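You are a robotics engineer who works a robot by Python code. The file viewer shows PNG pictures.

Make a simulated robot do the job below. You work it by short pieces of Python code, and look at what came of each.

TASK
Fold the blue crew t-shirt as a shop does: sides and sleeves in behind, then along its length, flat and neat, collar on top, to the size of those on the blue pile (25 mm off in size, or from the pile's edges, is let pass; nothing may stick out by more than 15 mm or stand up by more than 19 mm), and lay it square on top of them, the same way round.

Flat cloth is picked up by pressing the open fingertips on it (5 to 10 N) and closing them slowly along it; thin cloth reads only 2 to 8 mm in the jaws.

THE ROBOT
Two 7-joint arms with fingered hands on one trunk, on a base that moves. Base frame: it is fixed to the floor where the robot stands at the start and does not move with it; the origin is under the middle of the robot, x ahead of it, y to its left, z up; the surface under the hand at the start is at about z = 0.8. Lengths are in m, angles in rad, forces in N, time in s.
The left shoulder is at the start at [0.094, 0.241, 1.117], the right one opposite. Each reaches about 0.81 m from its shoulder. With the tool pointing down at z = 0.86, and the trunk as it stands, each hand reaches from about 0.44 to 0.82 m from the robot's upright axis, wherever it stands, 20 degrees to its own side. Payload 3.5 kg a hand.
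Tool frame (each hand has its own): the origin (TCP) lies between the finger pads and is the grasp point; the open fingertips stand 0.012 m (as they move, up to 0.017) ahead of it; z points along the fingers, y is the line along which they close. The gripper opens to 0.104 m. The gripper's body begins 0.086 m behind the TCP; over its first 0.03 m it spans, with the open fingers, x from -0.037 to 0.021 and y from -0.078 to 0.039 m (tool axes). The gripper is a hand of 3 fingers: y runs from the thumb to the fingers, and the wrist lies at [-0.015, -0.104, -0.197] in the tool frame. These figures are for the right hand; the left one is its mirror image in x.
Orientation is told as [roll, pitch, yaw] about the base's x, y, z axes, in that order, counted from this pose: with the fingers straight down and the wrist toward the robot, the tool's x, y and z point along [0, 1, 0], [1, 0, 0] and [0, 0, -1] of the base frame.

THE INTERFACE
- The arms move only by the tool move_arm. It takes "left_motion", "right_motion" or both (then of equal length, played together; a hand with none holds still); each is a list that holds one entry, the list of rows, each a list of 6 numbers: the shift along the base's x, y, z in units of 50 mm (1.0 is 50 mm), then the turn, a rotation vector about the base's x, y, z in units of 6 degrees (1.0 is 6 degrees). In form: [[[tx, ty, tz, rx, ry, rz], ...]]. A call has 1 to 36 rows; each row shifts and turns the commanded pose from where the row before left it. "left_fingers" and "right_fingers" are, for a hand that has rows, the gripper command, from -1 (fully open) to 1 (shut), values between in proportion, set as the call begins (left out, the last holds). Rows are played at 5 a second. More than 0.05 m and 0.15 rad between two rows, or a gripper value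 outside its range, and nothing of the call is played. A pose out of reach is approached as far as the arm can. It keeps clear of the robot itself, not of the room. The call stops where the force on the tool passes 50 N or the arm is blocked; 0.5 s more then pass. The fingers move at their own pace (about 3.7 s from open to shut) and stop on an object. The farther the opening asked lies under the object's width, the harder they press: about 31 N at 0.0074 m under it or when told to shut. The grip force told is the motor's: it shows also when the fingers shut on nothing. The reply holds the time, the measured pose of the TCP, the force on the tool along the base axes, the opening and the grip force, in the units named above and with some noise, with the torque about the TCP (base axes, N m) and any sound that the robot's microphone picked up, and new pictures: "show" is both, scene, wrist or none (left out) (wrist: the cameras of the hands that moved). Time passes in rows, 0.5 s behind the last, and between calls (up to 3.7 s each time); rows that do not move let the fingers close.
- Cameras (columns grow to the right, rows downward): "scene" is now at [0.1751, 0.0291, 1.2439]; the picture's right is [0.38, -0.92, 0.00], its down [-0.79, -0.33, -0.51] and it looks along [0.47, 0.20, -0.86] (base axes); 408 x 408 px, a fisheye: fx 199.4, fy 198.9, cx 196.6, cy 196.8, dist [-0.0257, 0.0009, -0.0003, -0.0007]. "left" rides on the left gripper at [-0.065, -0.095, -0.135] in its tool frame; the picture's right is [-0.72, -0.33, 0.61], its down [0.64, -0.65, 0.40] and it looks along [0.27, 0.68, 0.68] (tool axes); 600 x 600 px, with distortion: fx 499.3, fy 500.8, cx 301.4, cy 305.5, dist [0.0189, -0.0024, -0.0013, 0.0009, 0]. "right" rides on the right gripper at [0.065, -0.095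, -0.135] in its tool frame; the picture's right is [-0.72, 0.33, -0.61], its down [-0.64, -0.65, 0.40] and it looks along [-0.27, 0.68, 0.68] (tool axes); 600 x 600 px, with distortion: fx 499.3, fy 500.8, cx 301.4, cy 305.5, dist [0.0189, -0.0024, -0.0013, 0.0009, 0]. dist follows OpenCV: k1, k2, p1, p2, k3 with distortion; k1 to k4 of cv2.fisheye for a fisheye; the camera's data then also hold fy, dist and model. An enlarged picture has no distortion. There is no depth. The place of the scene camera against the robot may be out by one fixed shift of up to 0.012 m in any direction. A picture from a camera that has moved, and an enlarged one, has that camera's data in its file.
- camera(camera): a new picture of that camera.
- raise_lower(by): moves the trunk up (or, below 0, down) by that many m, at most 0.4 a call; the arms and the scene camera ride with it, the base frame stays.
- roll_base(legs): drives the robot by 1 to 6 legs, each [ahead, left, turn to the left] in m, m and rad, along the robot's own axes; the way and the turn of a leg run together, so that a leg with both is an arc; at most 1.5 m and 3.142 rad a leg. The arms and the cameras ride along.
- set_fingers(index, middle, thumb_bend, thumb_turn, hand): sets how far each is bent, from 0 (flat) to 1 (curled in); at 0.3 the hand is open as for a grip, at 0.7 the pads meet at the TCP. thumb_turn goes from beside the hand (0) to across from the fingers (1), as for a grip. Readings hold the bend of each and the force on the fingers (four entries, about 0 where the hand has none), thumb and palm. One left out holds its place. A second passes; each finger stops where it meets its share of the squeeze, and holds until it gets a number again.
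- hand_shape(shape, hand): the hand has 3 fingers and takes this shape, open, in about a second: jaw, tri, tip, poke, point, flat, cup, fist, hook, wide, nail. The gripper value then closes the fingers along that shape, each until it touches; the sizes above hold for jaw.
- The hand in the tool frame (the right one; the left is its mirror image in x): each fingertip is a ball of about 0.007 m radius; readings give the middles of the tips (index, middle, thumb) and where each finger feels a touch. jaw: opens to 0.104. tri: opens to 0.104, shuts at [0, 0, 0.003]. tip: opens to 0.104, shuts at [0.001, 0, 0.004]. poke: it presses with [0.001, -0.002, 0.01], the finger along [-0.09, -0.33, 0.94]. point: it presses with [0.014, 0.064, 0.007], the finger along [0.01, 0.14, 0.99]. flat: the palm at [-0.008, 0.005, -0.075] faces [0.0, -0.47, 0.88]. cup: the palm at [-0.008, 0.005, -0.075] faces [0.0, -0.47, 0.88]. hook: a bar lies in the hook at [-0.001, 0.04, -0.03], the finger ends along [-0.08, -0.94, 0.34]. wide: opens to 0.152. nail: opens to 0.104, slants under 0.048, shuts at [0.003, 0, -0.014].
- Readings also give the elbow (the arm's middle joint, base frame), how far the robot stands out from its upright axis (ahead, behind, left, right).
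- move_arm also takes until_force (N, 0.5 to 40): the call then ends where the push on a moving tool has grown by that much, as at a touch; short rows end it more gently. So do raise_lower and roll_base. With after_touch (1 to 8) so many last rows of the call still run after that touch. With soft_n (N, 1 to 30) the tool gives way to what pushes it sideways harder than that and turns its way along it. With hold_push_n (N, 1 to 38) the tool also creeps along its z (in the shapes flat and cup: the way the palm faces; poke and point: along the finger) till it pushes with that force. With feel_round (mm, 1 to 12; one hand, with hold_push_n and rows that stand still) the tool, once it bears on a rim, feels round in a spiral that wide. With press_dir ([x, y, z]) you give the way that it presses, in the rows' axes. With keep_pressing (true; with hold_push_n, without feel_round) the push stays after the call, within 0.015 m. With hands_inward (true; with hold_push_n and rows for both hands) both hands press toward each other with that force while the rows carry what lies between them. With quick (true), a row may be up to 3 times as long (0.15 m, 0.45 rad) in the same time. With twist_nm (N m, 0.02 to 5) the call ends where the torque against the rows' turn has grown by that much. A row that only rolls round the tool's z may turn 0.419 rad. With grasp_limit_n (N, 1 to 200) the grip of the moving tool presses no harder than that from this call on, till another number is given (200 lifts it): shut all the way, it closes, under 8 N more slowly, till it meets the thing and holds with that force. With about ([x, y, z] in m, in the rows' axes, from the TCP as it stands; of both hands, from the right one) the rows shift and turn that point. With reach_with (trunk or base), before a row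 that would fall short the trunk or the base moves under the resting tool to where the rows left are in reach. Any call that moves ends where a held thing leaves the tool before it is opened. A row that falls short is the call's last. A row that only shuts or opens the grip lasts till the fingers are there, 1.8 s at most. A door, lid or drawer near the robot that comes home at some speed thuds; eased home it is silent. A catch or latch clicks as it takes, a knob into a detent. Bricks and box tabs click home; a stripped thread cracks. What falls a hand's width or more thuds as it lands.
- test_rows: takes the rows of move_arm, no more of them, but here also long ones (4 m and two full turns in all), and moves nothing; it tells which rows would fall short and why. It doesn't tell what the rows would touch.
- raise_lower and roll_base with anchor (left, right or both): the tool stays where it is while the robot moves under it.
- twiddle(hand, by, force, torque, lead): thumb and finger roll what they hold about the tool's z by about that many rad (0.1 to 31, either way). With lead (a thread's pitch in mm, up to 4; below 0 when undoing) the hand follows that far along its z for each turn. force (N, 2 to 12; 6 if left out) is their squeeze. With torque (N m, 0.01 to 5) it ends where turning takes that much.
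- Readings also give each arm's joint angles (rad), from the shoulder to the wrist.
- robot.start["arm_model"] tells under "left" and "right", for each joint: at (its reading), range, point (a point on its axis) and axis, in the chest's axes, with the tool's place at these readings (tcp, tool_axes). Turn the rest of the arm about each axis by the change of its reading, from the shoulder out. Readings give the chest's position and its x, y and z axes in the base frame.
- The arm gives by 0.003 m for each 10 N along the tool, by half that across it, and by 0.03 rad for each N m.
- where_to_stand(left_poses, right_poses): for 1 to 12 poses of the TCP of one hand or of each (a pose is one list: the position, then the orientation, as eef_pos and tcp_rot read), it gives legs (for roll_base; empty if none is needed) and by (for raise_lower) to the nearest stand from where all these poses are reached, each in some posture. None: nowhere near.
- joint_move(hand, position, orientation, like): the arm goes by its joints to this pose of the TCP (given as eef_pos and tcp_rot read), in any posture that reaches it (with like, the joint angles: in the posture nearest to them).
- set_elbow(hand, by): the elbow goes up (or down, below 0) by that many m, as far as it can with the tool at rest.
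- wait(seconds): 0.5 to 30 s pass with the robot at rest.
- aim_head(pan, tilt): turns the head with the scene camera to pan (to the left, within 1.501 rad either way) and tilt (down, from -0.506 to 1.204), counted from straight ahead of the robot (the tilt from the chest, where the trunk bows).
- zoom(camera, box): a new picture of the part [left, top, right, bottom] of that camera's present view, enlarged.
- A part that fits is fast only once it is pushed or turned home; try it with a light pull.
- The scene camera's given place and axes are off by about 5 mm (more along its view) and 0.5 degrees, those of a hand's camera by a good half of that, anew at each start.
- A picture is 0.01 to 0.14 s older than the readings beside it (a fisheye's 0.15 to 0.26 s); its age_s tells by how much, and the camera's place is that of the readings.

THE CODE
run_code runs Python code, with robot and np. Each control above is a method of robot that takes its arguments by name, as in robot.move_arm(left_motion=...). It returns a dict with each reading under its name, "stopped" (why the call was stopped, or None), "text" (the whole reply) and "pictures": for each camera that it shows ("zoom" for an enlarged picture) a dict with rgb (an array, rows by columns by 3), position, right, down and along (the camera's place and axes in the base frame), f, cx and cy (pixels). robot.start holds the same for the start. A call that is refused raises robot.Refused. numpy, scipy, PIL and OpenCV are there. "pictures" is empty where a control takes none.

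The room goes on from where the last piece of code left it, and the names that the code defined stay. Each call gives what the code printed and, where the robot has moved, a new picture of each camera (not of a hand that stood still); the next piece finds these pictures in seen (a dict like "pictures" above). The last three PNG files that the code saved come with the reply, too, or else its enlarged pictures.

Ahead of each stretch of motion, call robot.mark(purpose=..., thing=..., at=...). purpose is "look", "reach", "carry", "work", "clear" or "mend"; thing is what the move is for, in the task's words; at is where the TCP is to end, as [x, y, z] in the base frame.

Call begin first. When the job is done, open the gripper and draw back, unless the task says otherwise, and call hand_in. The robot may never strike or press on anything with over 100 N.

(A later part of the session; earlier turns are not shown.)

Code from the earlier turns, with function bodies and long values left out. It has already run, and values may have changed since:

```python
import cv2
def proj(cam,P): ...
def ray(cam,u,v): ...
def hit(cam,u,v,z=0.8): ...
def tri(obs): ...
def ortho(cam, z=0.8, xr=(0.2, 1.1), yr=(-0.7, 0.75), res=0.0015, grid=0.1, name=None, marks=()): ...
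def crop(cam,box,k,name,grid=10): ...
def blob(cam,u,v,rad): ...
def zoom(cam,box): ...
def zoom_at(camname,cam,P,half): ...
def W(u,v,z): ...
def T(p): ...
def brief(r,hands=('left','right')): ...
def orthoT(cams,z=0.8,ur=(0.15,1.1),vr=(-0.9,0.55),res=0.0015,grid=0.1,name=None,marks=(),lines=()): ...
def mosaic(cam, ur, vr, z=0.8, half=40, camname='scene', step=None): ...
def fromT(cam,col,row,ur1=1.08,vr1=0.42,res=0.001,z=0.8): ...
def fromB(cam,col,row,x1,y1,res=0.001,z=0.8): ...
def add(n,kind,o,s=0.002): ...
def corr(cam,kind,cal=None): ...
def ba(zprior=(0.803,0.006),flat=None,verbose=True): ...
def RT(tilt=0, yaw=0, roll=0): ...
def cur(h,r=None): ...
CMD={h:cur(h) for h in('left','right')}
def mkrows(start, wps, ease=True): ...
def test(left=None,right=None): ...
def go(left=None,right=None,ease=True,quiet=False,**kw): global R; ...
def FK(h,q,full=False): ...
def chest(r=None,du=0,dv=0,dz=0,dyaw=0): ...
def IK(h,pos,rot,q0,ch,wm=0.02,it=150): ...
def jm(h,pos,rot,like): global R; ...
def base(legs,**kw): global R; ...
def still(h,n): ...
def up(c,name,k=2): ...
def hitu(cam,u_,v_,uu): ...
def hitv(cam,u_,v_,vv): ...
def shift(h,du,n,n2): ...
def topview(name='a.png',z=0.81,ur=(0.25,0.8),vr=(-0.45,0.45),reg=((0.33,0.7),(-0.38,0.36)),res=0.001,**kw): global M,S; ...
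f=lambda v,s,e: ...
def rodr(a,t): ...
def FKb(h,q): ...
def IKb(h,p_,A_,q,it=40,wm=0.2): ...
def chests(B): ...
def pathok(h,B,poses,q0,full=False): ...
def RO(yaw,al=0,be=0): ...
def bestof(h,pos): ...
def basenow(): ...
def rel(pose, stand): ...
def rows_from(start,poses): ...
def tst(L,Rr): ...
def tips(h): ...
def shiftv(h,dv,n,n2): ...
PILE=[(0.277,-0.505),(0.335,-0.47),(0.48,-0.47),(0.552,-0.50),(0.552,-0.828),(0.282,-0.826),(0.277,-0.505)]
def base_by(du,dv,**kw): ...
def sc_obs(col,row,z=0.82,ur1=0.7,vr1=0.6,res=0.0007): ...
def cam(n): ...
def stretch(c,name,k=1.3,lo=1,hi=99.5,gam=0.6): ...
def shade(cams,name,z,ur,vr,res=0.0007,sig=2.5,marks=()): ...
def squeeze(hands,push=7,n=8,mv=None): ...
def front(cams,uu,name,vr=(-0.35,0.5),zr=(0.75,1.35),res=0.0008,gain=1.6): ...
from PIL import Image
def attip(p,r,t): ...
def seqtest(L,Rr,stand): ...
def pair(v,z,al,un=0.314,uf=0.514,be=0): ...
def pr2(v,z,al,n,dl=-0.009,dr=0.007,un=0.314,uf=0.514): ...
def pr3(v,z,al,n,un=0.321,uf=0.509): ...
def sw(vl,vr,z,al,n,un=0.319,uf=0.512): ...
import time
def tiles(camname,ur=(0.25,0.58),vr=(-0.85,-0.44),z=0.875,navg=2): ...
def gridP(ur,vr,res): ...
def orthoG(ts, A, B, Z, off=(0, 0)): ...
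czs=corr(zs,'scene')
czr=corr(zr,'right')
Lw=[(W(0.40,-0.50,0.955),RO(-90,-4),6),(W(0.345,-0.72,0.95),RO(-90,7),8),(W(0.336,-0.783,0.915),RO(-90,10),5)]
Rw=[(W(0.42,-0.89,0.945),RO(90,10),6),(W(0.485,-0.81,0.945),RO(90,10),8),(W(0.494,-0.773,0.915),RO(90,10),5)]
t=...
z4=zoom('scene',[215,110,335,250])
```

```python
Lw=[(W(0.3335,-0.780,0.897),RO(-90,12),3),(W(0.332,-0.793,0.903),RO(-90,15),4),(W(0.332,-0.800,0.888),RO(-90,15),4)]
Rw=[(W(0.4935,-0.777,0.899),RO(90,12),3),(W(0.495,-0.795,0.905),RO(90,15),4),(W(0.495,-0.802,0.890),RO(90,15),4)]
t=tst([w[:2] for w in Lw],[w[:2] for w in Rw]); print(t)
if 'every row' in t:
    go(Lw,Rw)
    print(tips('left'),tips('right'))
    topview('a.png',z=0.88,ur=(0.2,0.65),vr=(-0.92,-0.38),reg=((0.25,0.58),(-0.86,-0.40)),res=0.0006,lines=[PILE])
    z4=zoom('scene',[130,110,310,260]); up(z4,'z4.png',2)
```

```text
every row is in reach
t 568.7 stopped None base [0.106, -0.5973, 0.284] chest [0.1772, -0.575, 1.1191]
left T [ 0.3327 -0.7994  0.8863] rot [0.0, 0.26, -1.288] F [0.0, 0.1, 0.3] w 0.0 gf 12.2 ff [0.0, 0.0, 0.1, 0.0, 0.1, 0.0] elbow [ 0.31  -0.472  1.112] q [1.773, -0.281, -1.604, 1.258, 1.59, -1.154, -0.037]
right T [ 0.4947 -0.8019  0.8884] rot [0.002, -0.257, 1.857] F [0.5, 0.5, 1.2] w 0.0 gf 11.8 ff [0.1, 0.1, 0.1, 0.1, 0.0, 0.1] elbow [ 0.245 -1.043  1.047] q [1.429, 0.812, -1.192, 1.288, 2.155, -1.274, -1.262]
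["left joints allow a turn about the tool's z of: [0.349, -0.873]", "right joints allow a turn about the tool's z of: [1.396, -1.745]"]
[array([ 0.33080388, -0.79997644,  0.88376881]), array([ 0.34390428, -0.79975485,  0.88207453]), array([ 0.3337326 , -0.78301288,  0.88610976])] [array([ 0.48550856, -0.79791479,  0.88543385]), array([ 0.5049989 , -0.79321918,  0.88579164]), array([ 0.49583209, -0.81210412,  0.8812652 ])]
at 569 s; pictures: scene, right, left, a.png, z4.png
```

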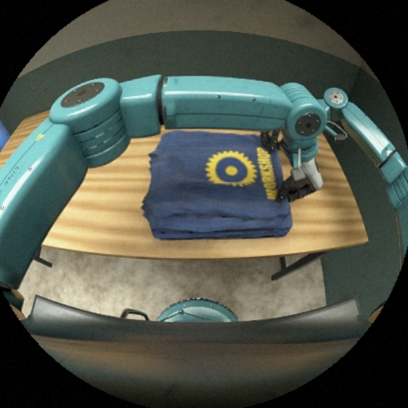

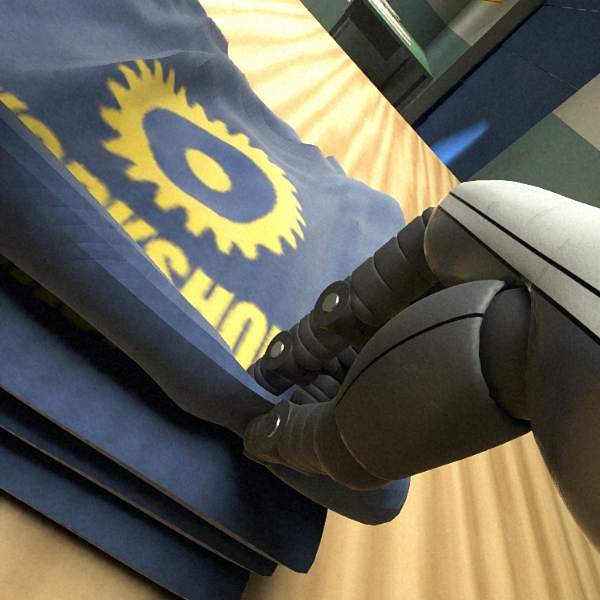

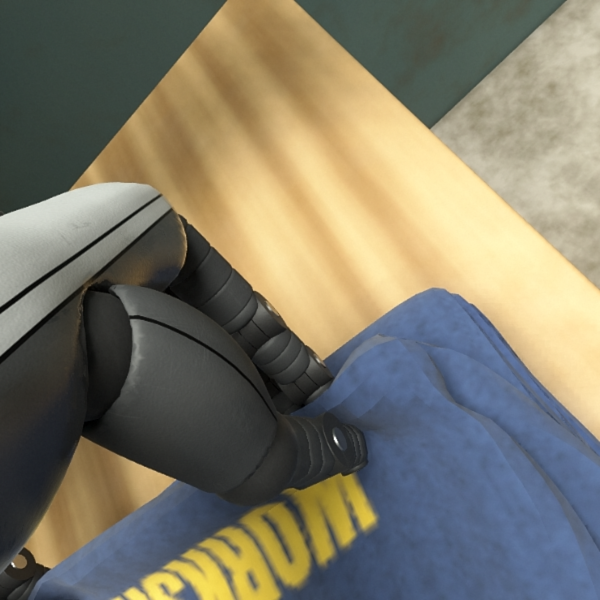

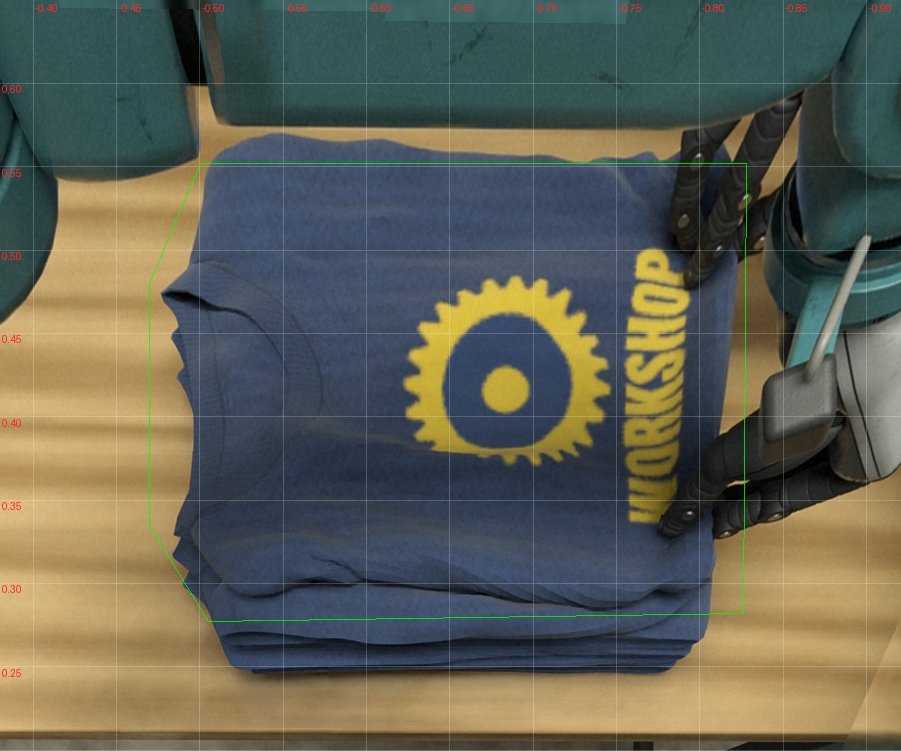

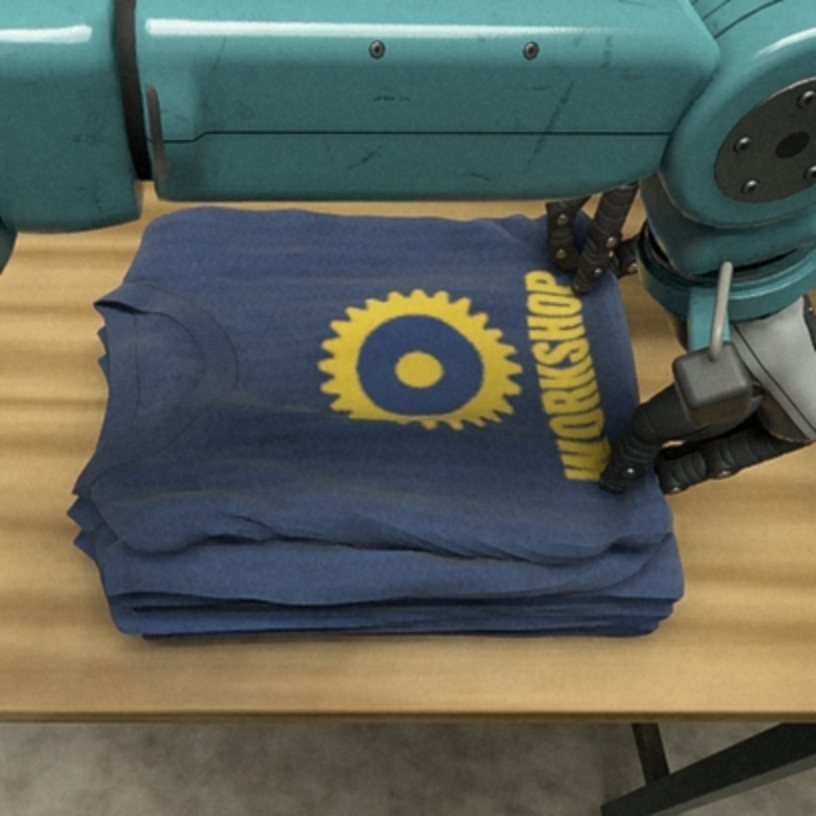

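```python
robot.mark(purpose='clear',thing='fold end of the folded blue crew t-shirt',at=[float(x) for x in W(0.33,-0.80,0.94)])
go(shiftv('left',-0.008,4,2),shiftv('right',-0.008,4,2),left_fingers=0.35,right_fingers=0.35,grasp_limit_n=200,quiet=True)
Lw=[(W(0.333,-0.814,0.935),RO(-90,14),4),(W(0.35,-0.65,0.97),RO(-90,3),7),(W(0.36,-0.43,0.955),RO(-90,-8),8)]
Rw=[(W(0.495,-0.816,0.937),RO(90,14),4),(W(0.53,-0.82,0.965),RO(90,10),7),(W(0.56,-0.80,0.97),RO(90,5),8)]
t=tst([w[:2] for w in Lw],[w[:2] for w in Rw]); print(t)
if 'every row' in t:
    go(Lw,Rw)
    topview('a.png',z=0.88,ur=(0.2,0.65),vr=(-0.92,-0.38),reg=((0.25,0.58),(-0.86,-0.40)),res=0.0006,lines=[PILE])
    z4=zoom('scene',[130,110,310,260]); up(z4,'z4.png',2)
```

```text
every row is in reach
t 574.4 stopped None base [0.106, -0.5973, 0.284] chest [0.1774, -0.5748, 1.1187]
left T [ 0.3605 -0.429   0.9527] rot [-0.002, -0.141, -1.29] F [-0.3, 0.2, -0.2] w 0.0356 gf 0.0 ff [0.0, 0.0, 0.1, 0.0, 0.0, 0.1] elbow [ 0.182 -0.101  1.089] q [1.559, 1.121, -1.237, 2.035, 2.059, -1.126, -0.756]
right T [ 0.5601 -0.8002  0.9679] rot [0.004, -0.082, 1.859] F [1.2, -0.7, 0.4] w 0.0335 gf 0.1 ff [0.1, 0.1, 0.0, 0.1, 0.0, 0.0] elbow [ 0.304 -0.968  1.111] q [1.735, 0.518, -1.255, 0.82, 2.037, -1.538, -1.244]
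["left joints allow a turn about the tool's z of: [2.793, -1.396]", "right joints allow a turn about the tool's z of: [3.491, -0.175]"]
at 574 s; pictures: scene, right, left, a.png, z4.png
```

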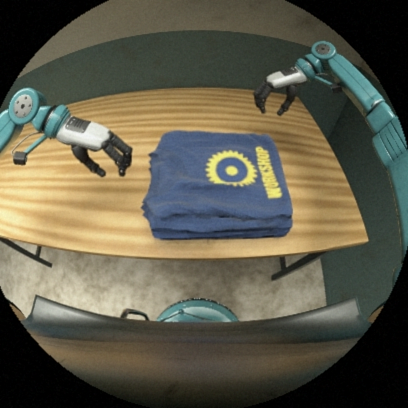

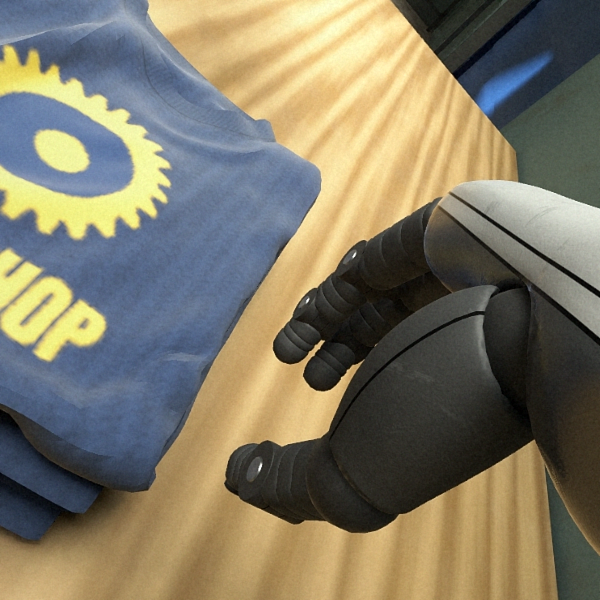

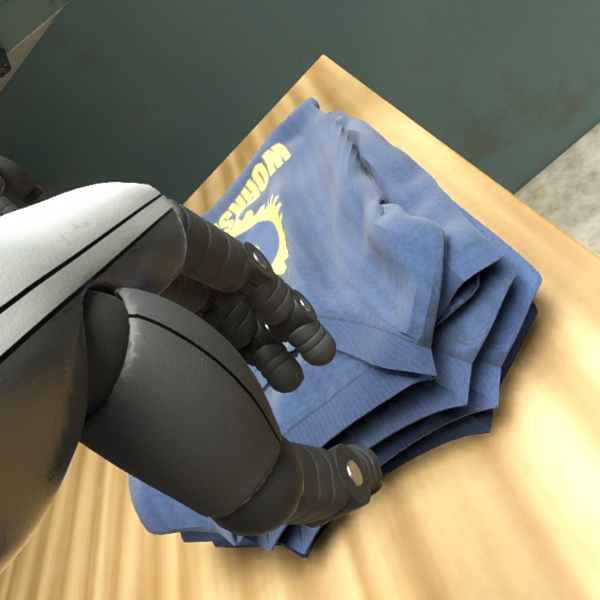

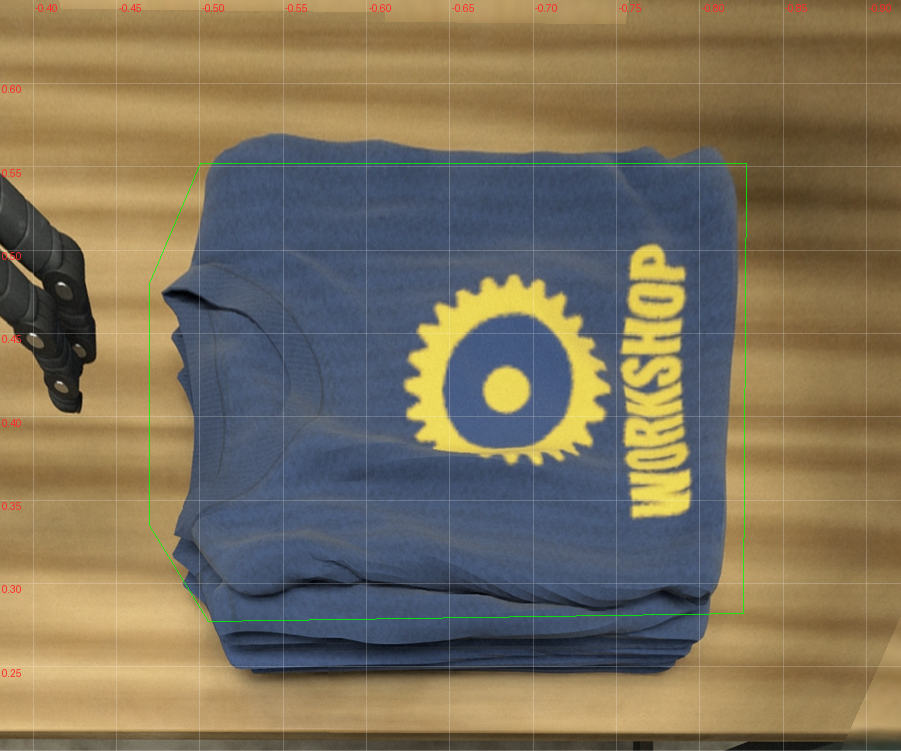

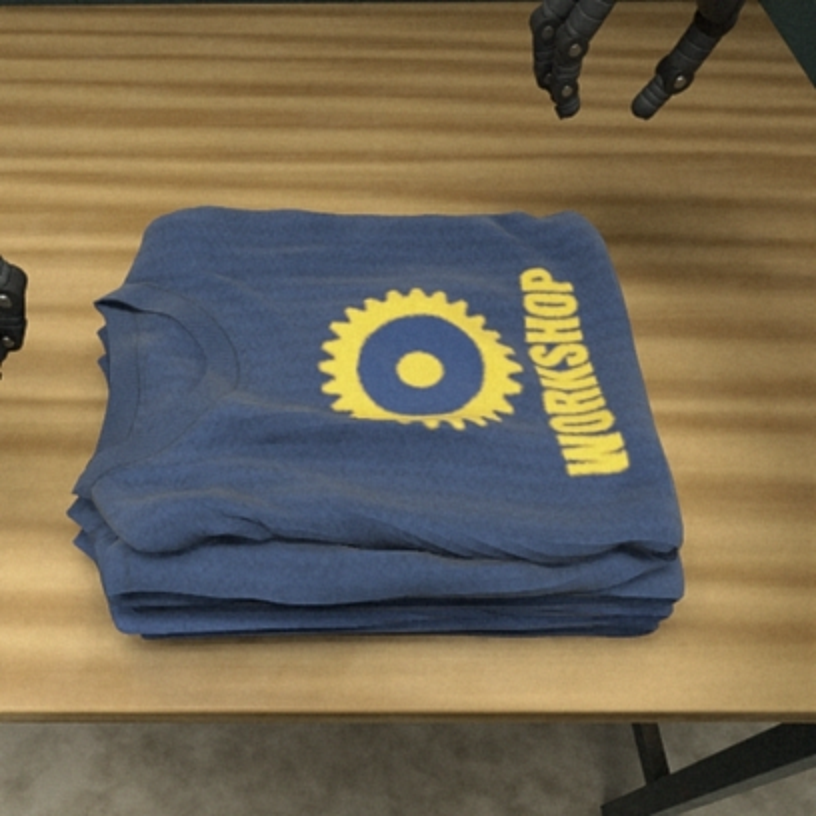

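```python
robot.mark(purpose='work',thing='near shoulder of the folded blue crew t-shirt (smooth it)',at=[float(x) for x in W(0.315,-0.572,0.88)])
Lw=[(W(0.342,-0.56,0.925),RO(-90,0),6),(W(0.338,-0.578,0.884),RO(-90,0),5)]
Rw=[(W(0.51,-0.63,0.93),RO(90,0),6),(W(0.50,-0.60,0.884),RO(90,0),5)]
t=tst([w[:2] for w in Lw],[w[:2] for w in Rw]); print(t)
if 'every row' in t:
    go(Lw,Rw,left_fingers=-0.15,right_fingers=-0.15,quiet=True)
    go(still('left',7),still('right',7),hold_push_n=4)
    print(tips('left'),tips('right'))
    z4=zoom('scene',[130,110,310,260]); up(z4,'z4.png',2)
```

```text
every row is in reach
t 578.9 stopped None base [0.106, -0.5973, 0.284] chest [0.1766, -0.5753, 1.1203]
left T [ 0.3389 -0.5783  0.8795] rot [-0.004, 0.0, -1.288] F [-0.6, -0.5, 3.4] w 0.0446 gf 2.1 ff [0.0, 0.0, 0.1, 0.0, 0.0, 0.0] elbow [ 0.282 -0.204  1.065] q [1.567, 0.639, -1.466, 2.059, 1.534, -0.995, -0.199]
right T [ 0.5001 -0.6006  0.88  ] rot [0.004, 0.0, 1.859] F [1.2, -1.0, 3.9] w 0.0598 gf 0.0 ff [0.1, 0.1, 0.1, 0.0, 0.0, 0.1] elbow [ 0.321 -0.904  1.071] q [1.613, 0.304, -1.419, 1.216, 1.822, -1.121, -0.766]
["left joints allow a turn about the tool's z of: [3.142, -2.618]", "right joints allow a turn about the tool's z of: [3.142, -0.698]"]
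[array([ 0.33255755, -0.60765681,  0.87572523]), array([ 0.34975754, -0.60688592,  0.87535643]), array([ 0.33876003, -0.54896722,  0.87650082])] [array([ 0.49407939, -0.56433375,  0.87582363]), array([ 0.51127734, -0.56356985,  0.87595483]), array([ 0.49986039, -0.63911279,  0.87660163])]
at 579 s; pictures: scene, right, left, z4.png
```

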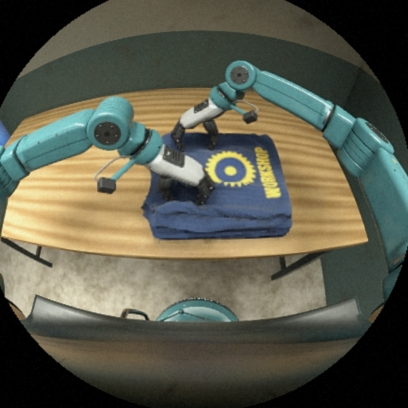

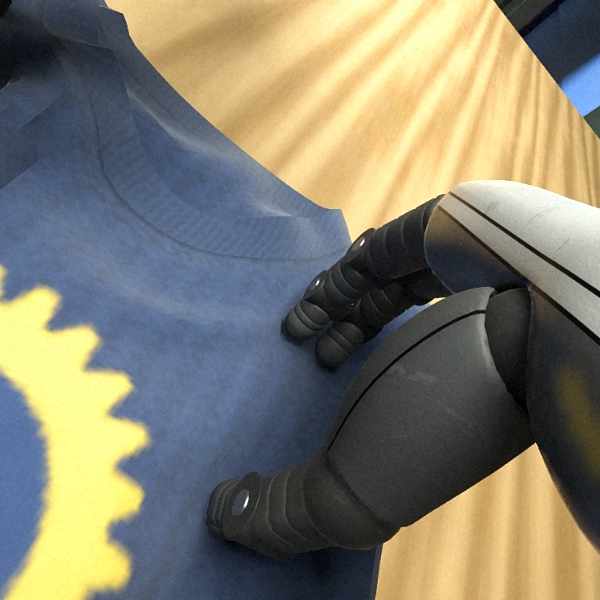

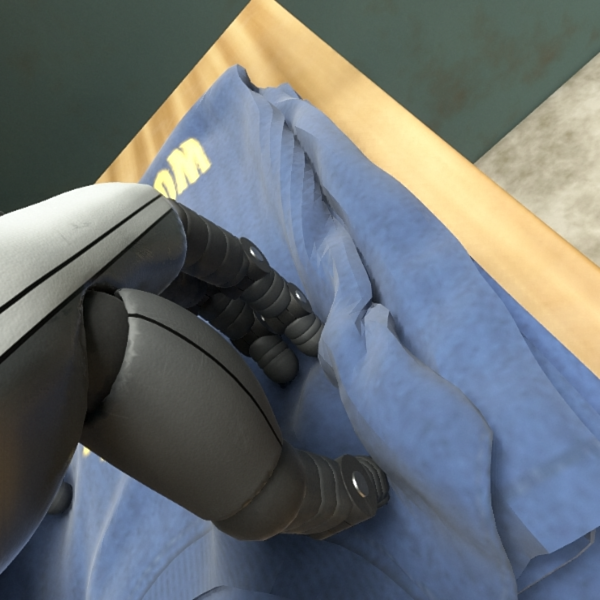

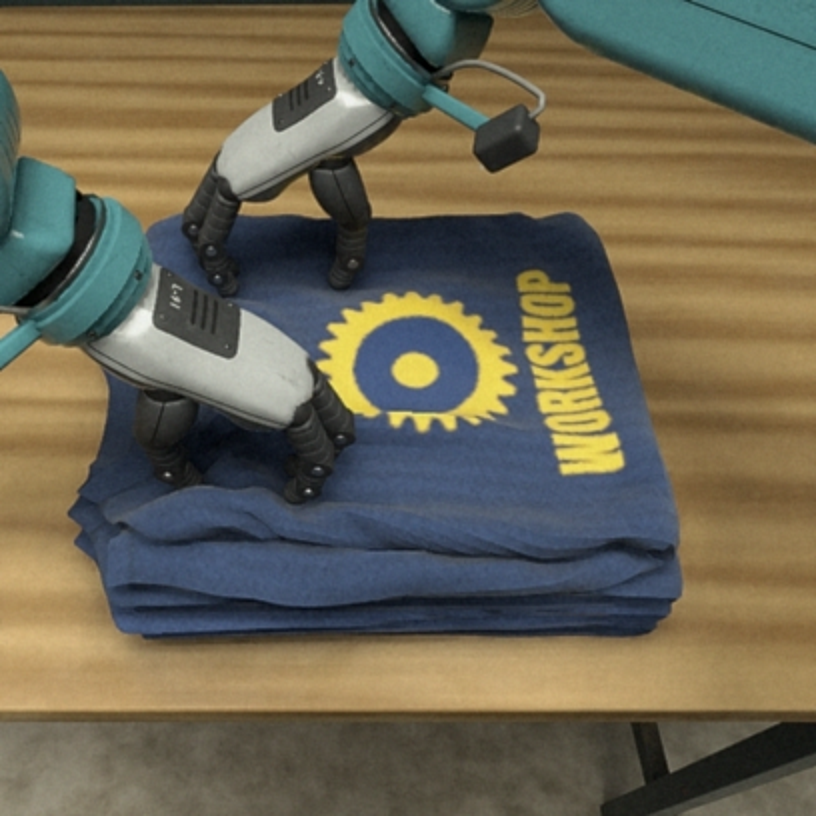

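```python
p=CMD['left'][0]+W(-0.024,0.005,0)
go([(p,CMD['left'][1],7),(p,CMD['left'][1],1)],still('right',8),hold_push_n=4)
print(tips('left'),tips('right'))
z4=zoom('scene',[130,110,310,260]); up(z4,'z4.png',2)
topview('a.png',z=0.88,ur=(0.2,0.65),vr=(-0.92,-0.38),reg=((0.25,0.58),(-0.86,-0.40)),res=0.0006,lines=[PILE])
```

```text
t 580.9 stopped None base [0.106, -0.5973, 0.284] chest [0.1768, -0.5752, 1.1203]
left T [ 0.316  -0.5736  0.8792] rot [0.0, -0.003, -1.288] F [3.3, 0.2, 3.5] w 0.041 gf 0.5 ff [0.0, 0.0, 0.0, 0.0, 0.0, 0.0] elbow [ 0.275 -0.195  1.063] q [1.557, 0.675, -1.471, 2.161, 1.478, -0.988, -0.12]
right T [ 0.4998 -0.6     0.8797] rot [0.005, 0.0, 1.859] F [0.2, 0.1, 3.6] w 0.046 gf 0.1 ff [0.0, 0.0, 0.0, 0.0, 0.1, 0.0] elbow [ 0.321 -0.904  1.071] q [1.613, 0.302, -1.419, 1.216, 1.822, -1.121, -0.766]
["left joints allow a turn about the tool's z of: [3.142, -2.618]", "right joints allow a turn about the tool's z of: [3.142, -0.698]"]
[array([ 0.31107967, -0.60075548,  0.87518162]), array([ 0.32738134, -0.59977947,  0.87637861]), array([ 0.3174746 , -0.54466228,  0.87641331])] [array([ 0.49354556, -0.56651425,  0.87543055]), array([ 0.51126822, -0.56994844,  0.87734203]), array([ 0.49958027, -0.62849226,  0.87630154])]
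at 583 s; pictures: scene, right, left, z4.png, a.png
```

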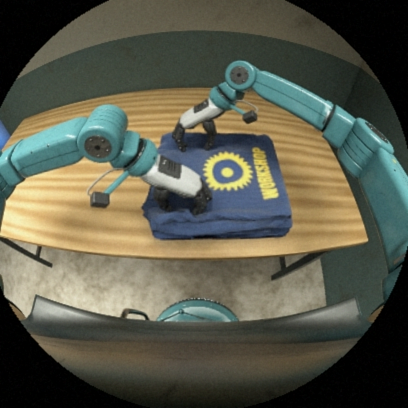

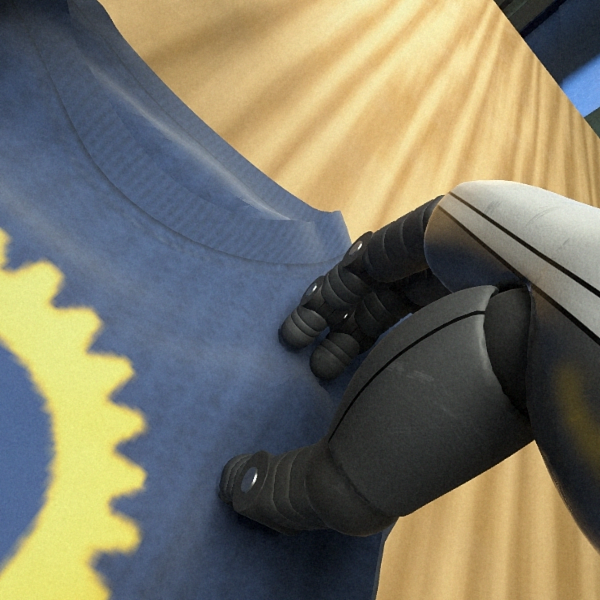

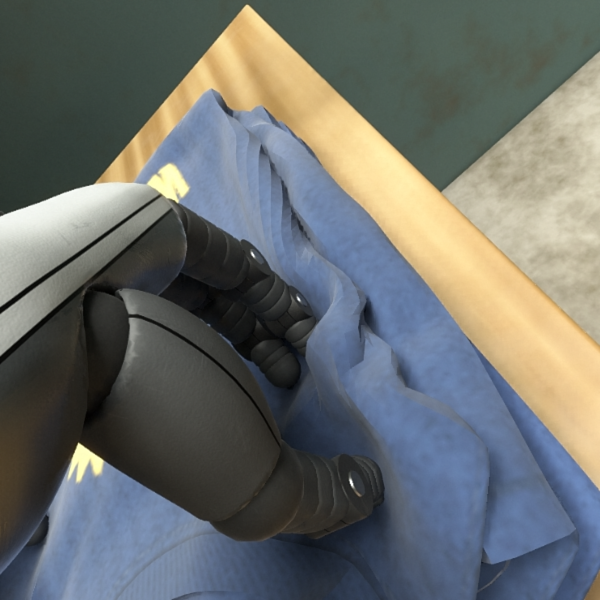

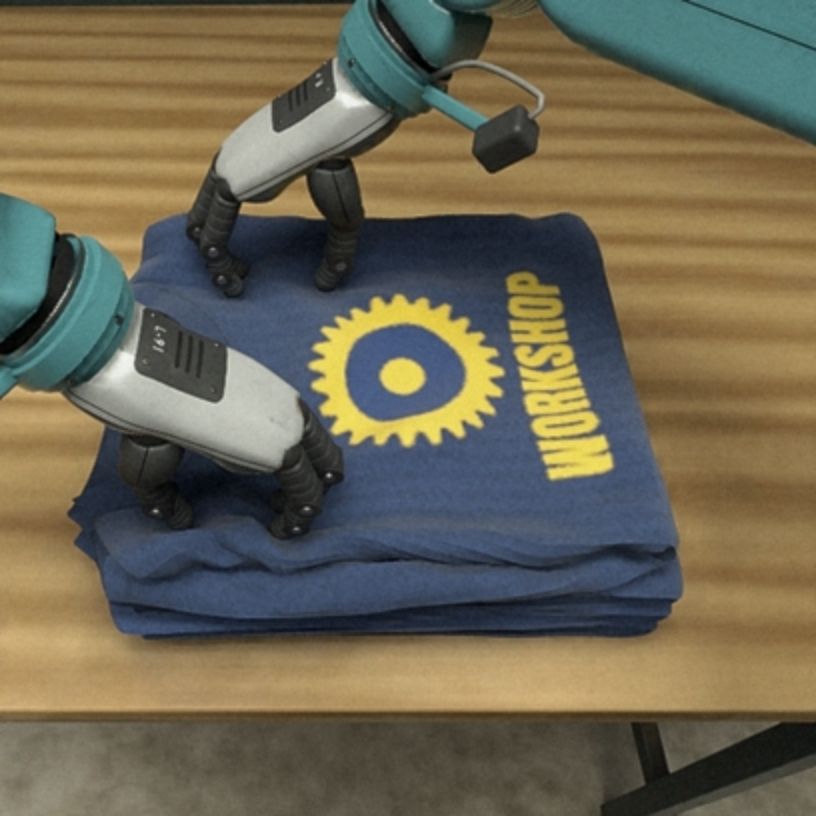

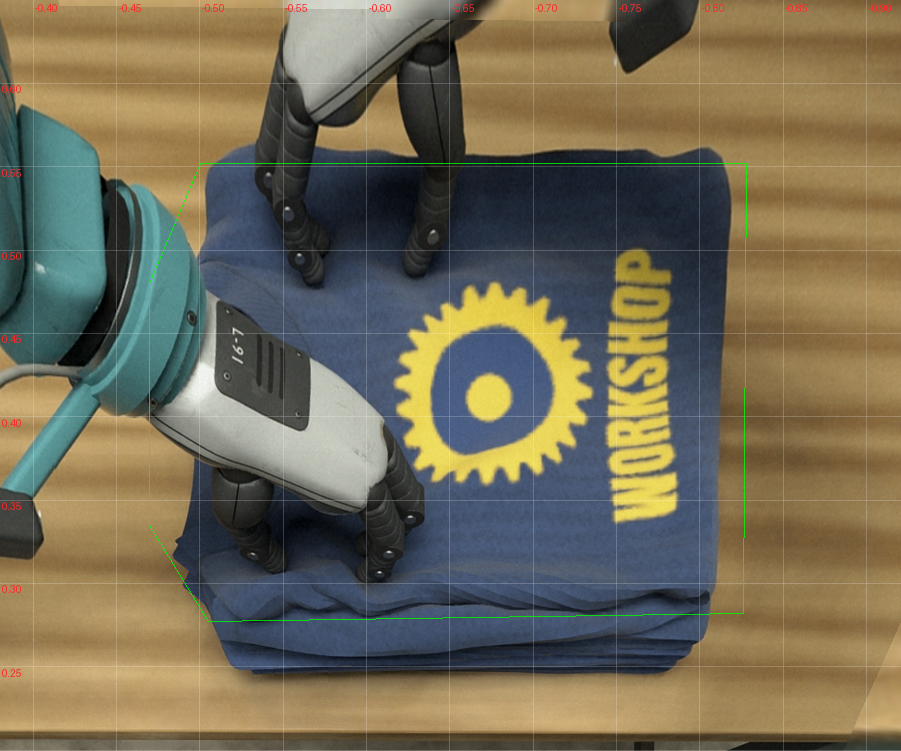

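```python
go(shiftv('left',-0.002,4,1),shiftv('right',-0.004,4,1),hold_push_n=2.5,left_fingers=-0.3,right_fingers=-0.3)
print(tips('left'),tips('right'))
robot.mark(purpose='clear',thing='folded blue crew t-shirt',at=[float(x) for x in W(0.33,-0.42,0.96)])
pl,pr_=T(CMD['left'][0]),T(CMD['right'][0])
Lw=[(W(pl[0],pl[1],0.925),RO(-90),4),(W(0.33,-0.50,0.955),RO(-90,-4),4),(W(0.345,-0.41,0.96),RO(-90,-8),5)]
Rw=[(W(pr_[0],pr_[1],0.925),RO(90),4),(W(0.53,-0.69,0.965),RO(90,2),4),(W(0.55,-0.82,0.98),RO(90,5),5)]
t=tst([w[:2] for w in Lw],[w[:2] for w in Rw]); print(t)
if 'every row' in t:
    go(Lw,Rw)
    topview('a.png',z=0.88,ur=(0.2,0.65),vr=(-0.92,-0.38),reg=((0.25,0.58),(-0.86,-0.40)),res=0.0006,lines=[PILE])
    z4=zoom('scene',[130,110,310,260]); up(z4,'z4.png',2)
```

```text
t 588.6 stopped None base [0.106, -0.5973, 0.284] chest [0.1766, -0.5753, 1.1203]
left T [ 0.315  -0.5752  0.8793] rot [-0.003, 0.0, -1.288] F [0.6, -1.3, 2.7] w 0.0434 gf 1.8 ff [0.0, 0.1, 0.0, 0.0, 0.1, 0.0] elbow [ 0.277 -0.197  1.063] q [1.559, 0.668, -1.471, 2.157, 1.48, -0.991, -0.117]
right T [ 0.4998 -0.6042  0.8798] rot [0.005, 0.0, 1.859] F [0.2, 0.4, 3.0] w 0.0541 gf 2.7 ff [0.0, 0.0, 0.0, 0.0, 0.0, 0.0] elbow [ 0.32  -0.907  1.071] q [1.611, 0.312, -1.417, 1.223, 1.822, -1.124, -0.77]
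["left joints allow a turn about the tool's z of: [3.142, -2.618]", "right joints allow a turn about the tool's z of: [3.142, -0.698]"]
[array([ 0.30964971, -0.6049259 ,  0.87511592]), array([ 0.32605093, -0.60435366,  0.87516672]), array([ 0.31495094, -0.54953479,  0.87760031])] [array([ 0.49357466, -0.57069027,  0.87553055]), array([ 0.51106271, -0.56642528,  0.87624304]), array([ 0.49882389, -0.63617122,  0.87670554])]
every row is in reach
t 592.0 stopped None base [0.106, -0.5973, 0.284] chest [0.1773, -0.575, 1.119]
left T [ 0.3445 -0.4092  0.9585] rot [0.004, -0.138, -1.288] F [-0.6, 0.3, 0.3] w 0.0652 gf 0.1 ff [0.0, 0.0, 0.0, 0.0, 0.0, 0.0] elbow [ 0.159 -0.089  1.093] q [1.532, 1.206, -1.192, 2.087, 2.091, -1.148, -0.78]
right T [ 0.5509 -0.8206  0.9789] rot [-0.004, -0.087, 1.852] F [0.0, 0.0, -0.2] w 0.0659 gf 0.0 ff [0.0, 0.0, 0.0, 0.0, 0.1, 0.0] elbow [ 0.295 -0.987  1.11 ] q [1.723, 0.588, -1.199, 0.894, 2.014, -1.564, -1.218]
["left joints allow a turn about the tool's z of: [2.793, -1.047]", "right joints allow a turn about the tool's z of: [3.665, -0.349]"]
at 592 s; pictures: scene, right, left, a.png, z4.png
```

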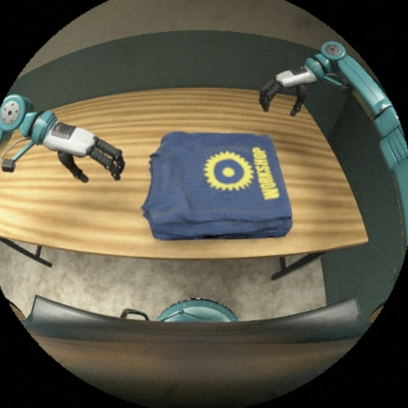

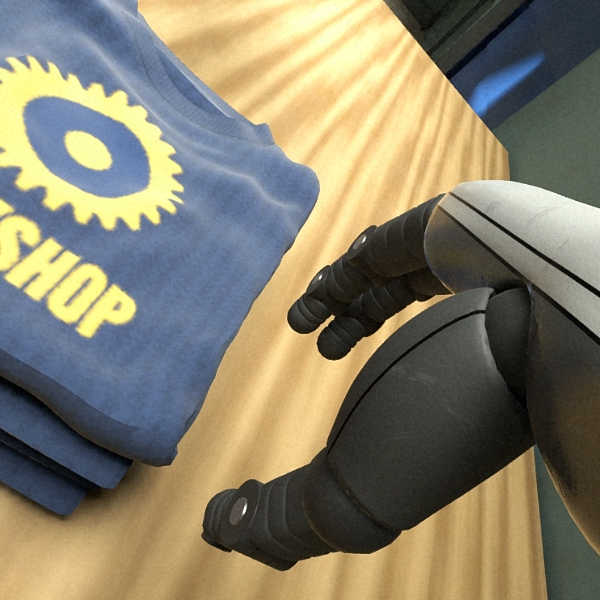

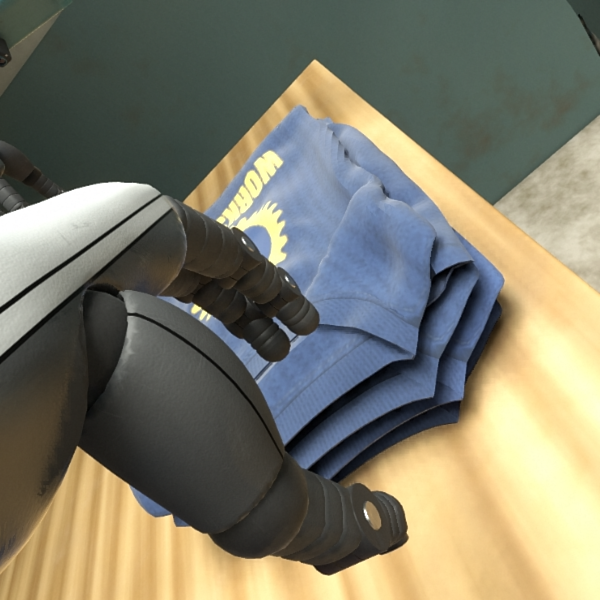

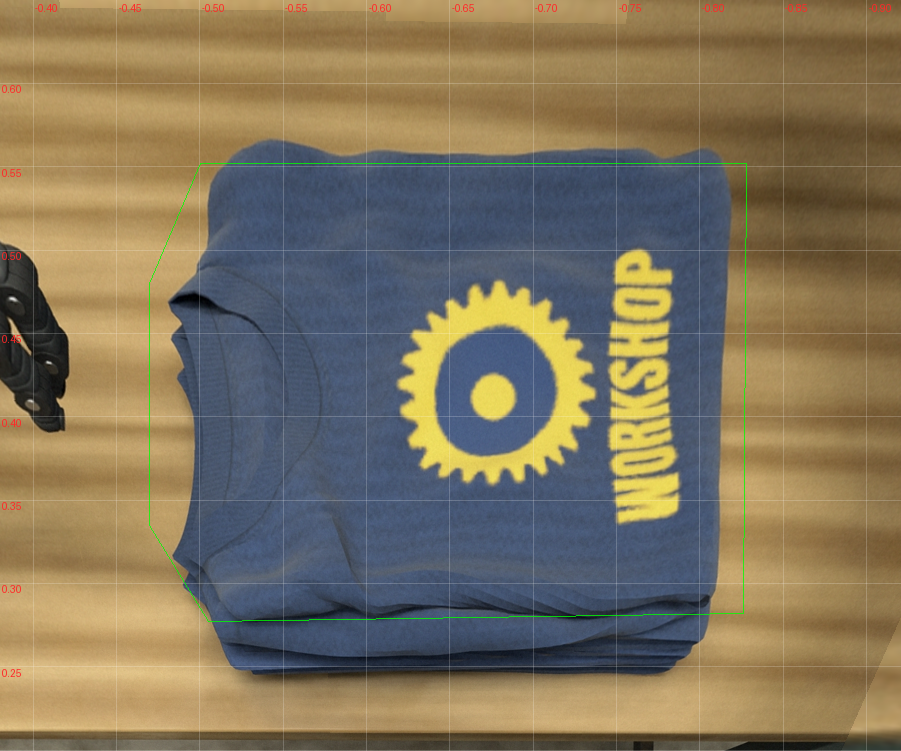

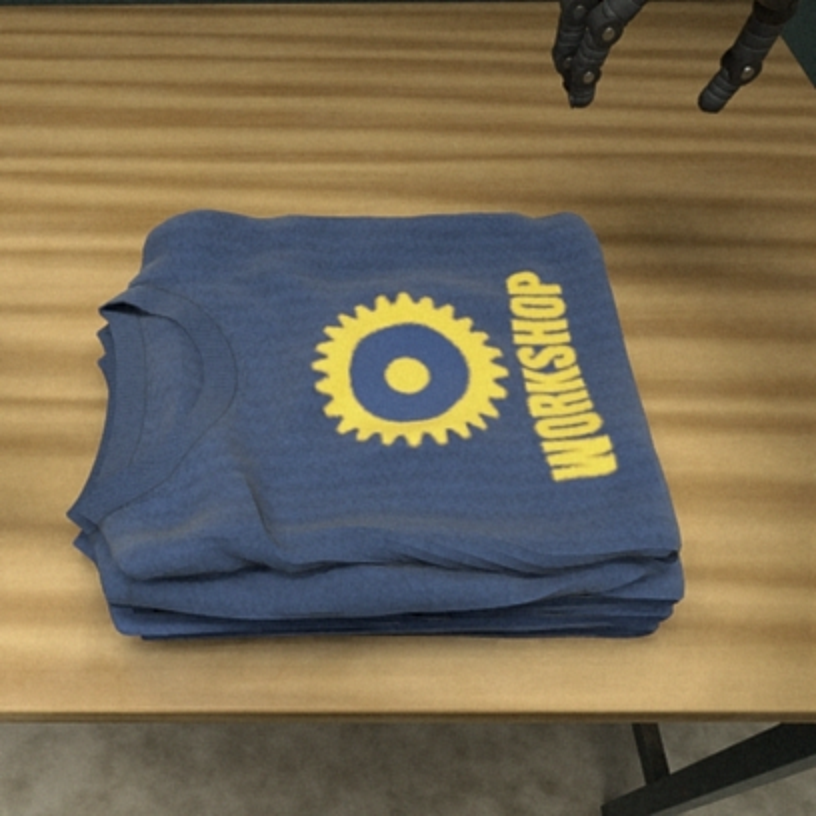

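```python
def ncc(a,b,m,s):
    G=lambda x: cv2.GaussianBlur(x,(0,0),s)
    w=np.maximum(G(m),1e-3); ma=G(a*m)/w; mb=G(b*m)/w
    va=G(a*a*m)/w-ma*ma; vb=G(b*b*m)/w-mb*mb; c=G(a*b*m)/w-ma*mb
    return c/np.sqrt(np.maximum(va*vb,1e-12)),G(m)
def band(g,m,s0=1.0,s1=5.0):
    G=lambda x,s: cv2.GaussianBlur(x,(0,0),s)
    h=G(g*m,s0)/np.maximum(G(m,s0),1e-3)-G(g*m,s1)/np.maximum(G(m,s1),1e-3)
    n=np.sqrt(G(h*h*m,5)/np.maximum(G(m,5),1e-3)+1e-6)
    return (h/n*m).astype(np.float32)
def sweep(Ta,Tb,A,B,zs,offs=((0,0),),s=6,Z0=0):
    vol=[]
    for z in zs:
        ga,ma=orthoG(Ta,A,B,Z0+z); a=band(ga,ma); best=None
        for o in offs:
            gb,mb=orthoG(Tb,A,B,Z0+z,o); b=band(gb,mb); c,w=ncc(a,b,ma*mb,s); c=c*(w>0.6)
            best=c if best is None else np.maximum(best,c)
        vol.append(best.astype(np.float32))
    return np.array(vol)
TS={k:tiles(k,navg=2) for k in ('scene','left','right')}
A,B=gridP((0.25,0.58),(-0.84,-0.45),0.0008)
zs=np.arange(0.856,0.912,0.001)
t0=time.time()
VL=sweep(TS['scene'],TS['left'],A,B,zs); VR=sweep(TS['scene'],TS['right'],A,B,zs); print(time.time()-t0)
def showZ(Z,C,thr=0.45,lo=0.86,hi=0.91):
    im=cv2.applyColorMap(np.clip((Z-lo)/(hi-lo)*255,0,255).astype(np.uint8),cv2.COLORMAP_TURBO)[...,::-1].copy(); im[C<thr]=40; return im
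ims=[showZ(zs[v.argmax(0)],v.max(0)) for v in (VL,VR)]
bar=showZ(np.tile(np.linspace(0.86,0.91,ims[0].shape[1]*2),(16,1)),np.ones((16,ims[0].shape[1]*2)))
Image.fromarray(np.vstack([np.hstack(ims),bar])).save('h.png')
print([float(np.percentile(v.max(0)[v.max(0)>0],[50])[0]) for v in (VL,VR)])
```

```text
12.623961448669434
[0.47276201844215393, 0.4991900622844696]
at 592 s; pictures: h.png
```

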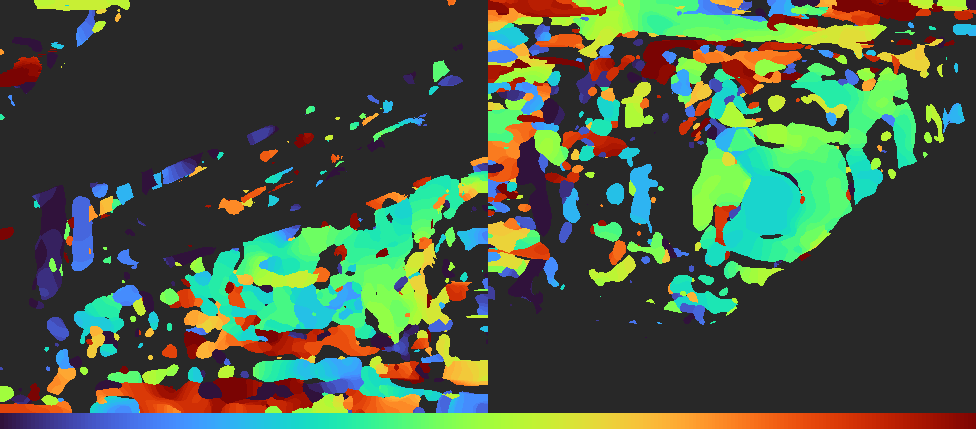

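```python
robot.mark(purpose='work',thing='shoulders of the folded blue crew t-shirt (smooth them)',at=[float(x) for x in W(0.322,-0.517,0.879)])
Lw=[(W(0.328,-0.51,0.935),RO(-90,-2),8),(W(0.322,-0.536,0.905),RO(-90,0),4),(W(0.322,-0.536,0.883),RO(-90,0),3)]
Rw=[(W(0.513,-0.58,0.94),RO(90,1),8),(W(0.505,-0.538,0.905),RO(90,0),4),(W(0.505,-0.538,0.883),RO(90,0),3)]
t=tst([w[:2] for w in Lw]+[(W(0.322,-0.515,0.878),RO(-90))],[w[:2] for w in Rw]+[(W(0.505,-0.525,0.878),RO(90))]); print(t)
if 'every row' in t:
    go(Lw,Rw,left_fingers=1.0,right_fingers=1.0,grasp_limit_n=10,quiet=True)
    go(still('left',6),still('right',6),hold_push_n=3.5)
    pl=CMD['left'][0]+W(-0.001,0.019,0); pr_=CMD['right'][0]+W(0.003,0.012,0)
    go([(pl,CMD['left'][1],6),(pl,CMD['left'][1],1)],[(pr_,CMD['right'][1],6),(pr_,CMD['right'][1],1)],hold_push_n=3.5)
    print(tips('left'),tips('right'))
    topview('a.png',z=0.88,ur=(0.2,0.65),vr=(-0.92,-0.38),reg=((0.25,0.58),(-0.86,-0.40)),res=0.0006,lines=[PILE])
```

```text
every row is in reach
t 597.1 stopped None base [0.106, -0.5973, 0.284] chest [0.1769, -0.5751, 1.1195]
left T [ 0.3215 -0.5361  0.8775] rot [0.0, -0.003, -1.29] F [0.3, -0.2, 2.1] w 0.0 gf 10.0 ff [0.1, 0.0, 0.0, 0.0, 0.0, 0.0] elbow [ 0.252 -0.164  1.06 ] q [1.517, 0.799, -1.422, 2.182, 1.548, -1.007, -0.25]
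right T [ 0.5049 -0.5379  0.8797] rot [0.002, 0.005, 1.852] F [-0.1, 0.0, 1.8] w 0.0 gf 9.5 ff [0.0, 0.1, 0.0, 0.0, 0.0, 0.0] elbow [ 0.328 -0.845  1.073] q [1.627, 0.105, -1.422, 1.035, 1.791, -1.108, -0.745]
["left joints allow a turn about the tool's z of: [3.142, -2.618]", "right joints allow a turn about the tool's z of: [2.443, -0.349]"]
t 598.9 stopped None base [0.106, -0.5973, 0.284] chest [0.1769, -0.5754, 1.1195]
left T [ 0.32   -0.5171  0.8756] rot [0.0, -0.005, -1.29] F [0.3, -1.6, 2.4] w 0.0 gf 9.8 ff [0.1, 0.1, 0.1, 0.1, 0.0, 0.0] elbow [ 0.238 -0.15   1.06 ] q [1.501, 0.866, -1.412, 2.201, 1.58, -1.005, -0.307]
right T [ 0.5082 -0.5269  0.8787] rot [0.0, 0.005, 1.852] F [0.9, -3.0, 3.1] w 0.0 gf 10.0 ff [0.1, 0.1, 0.0, 0.1, 0.0, 0.0] elbow [ 0.328 -0.83   1.073] q [1.627, 0.056, -1.417, 0.969, 1.789, -1.112, -0.763]
["left joints allow a turn about the tool's z of: [3.142, -0.873]", "right joints allow a turn about the tool's z of: [2.443, -0.349]"]
[array([ 0.31402629, -0.51780774,  0.87090356]), array([ 0.33092988, -0.51686516,  0.87189855]), array([ 0.32145138, -0.51102469,  0.87296953])] [array([ 0.50164272, -0.52552197,  0.87499305]), array([ 0.51913147, -0.5289749 ,  0.87591003]), array([ 0.50912429, -0.53114251,  0.87582104])]
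at 600 s; pictures: scene, right, left, a.png
```

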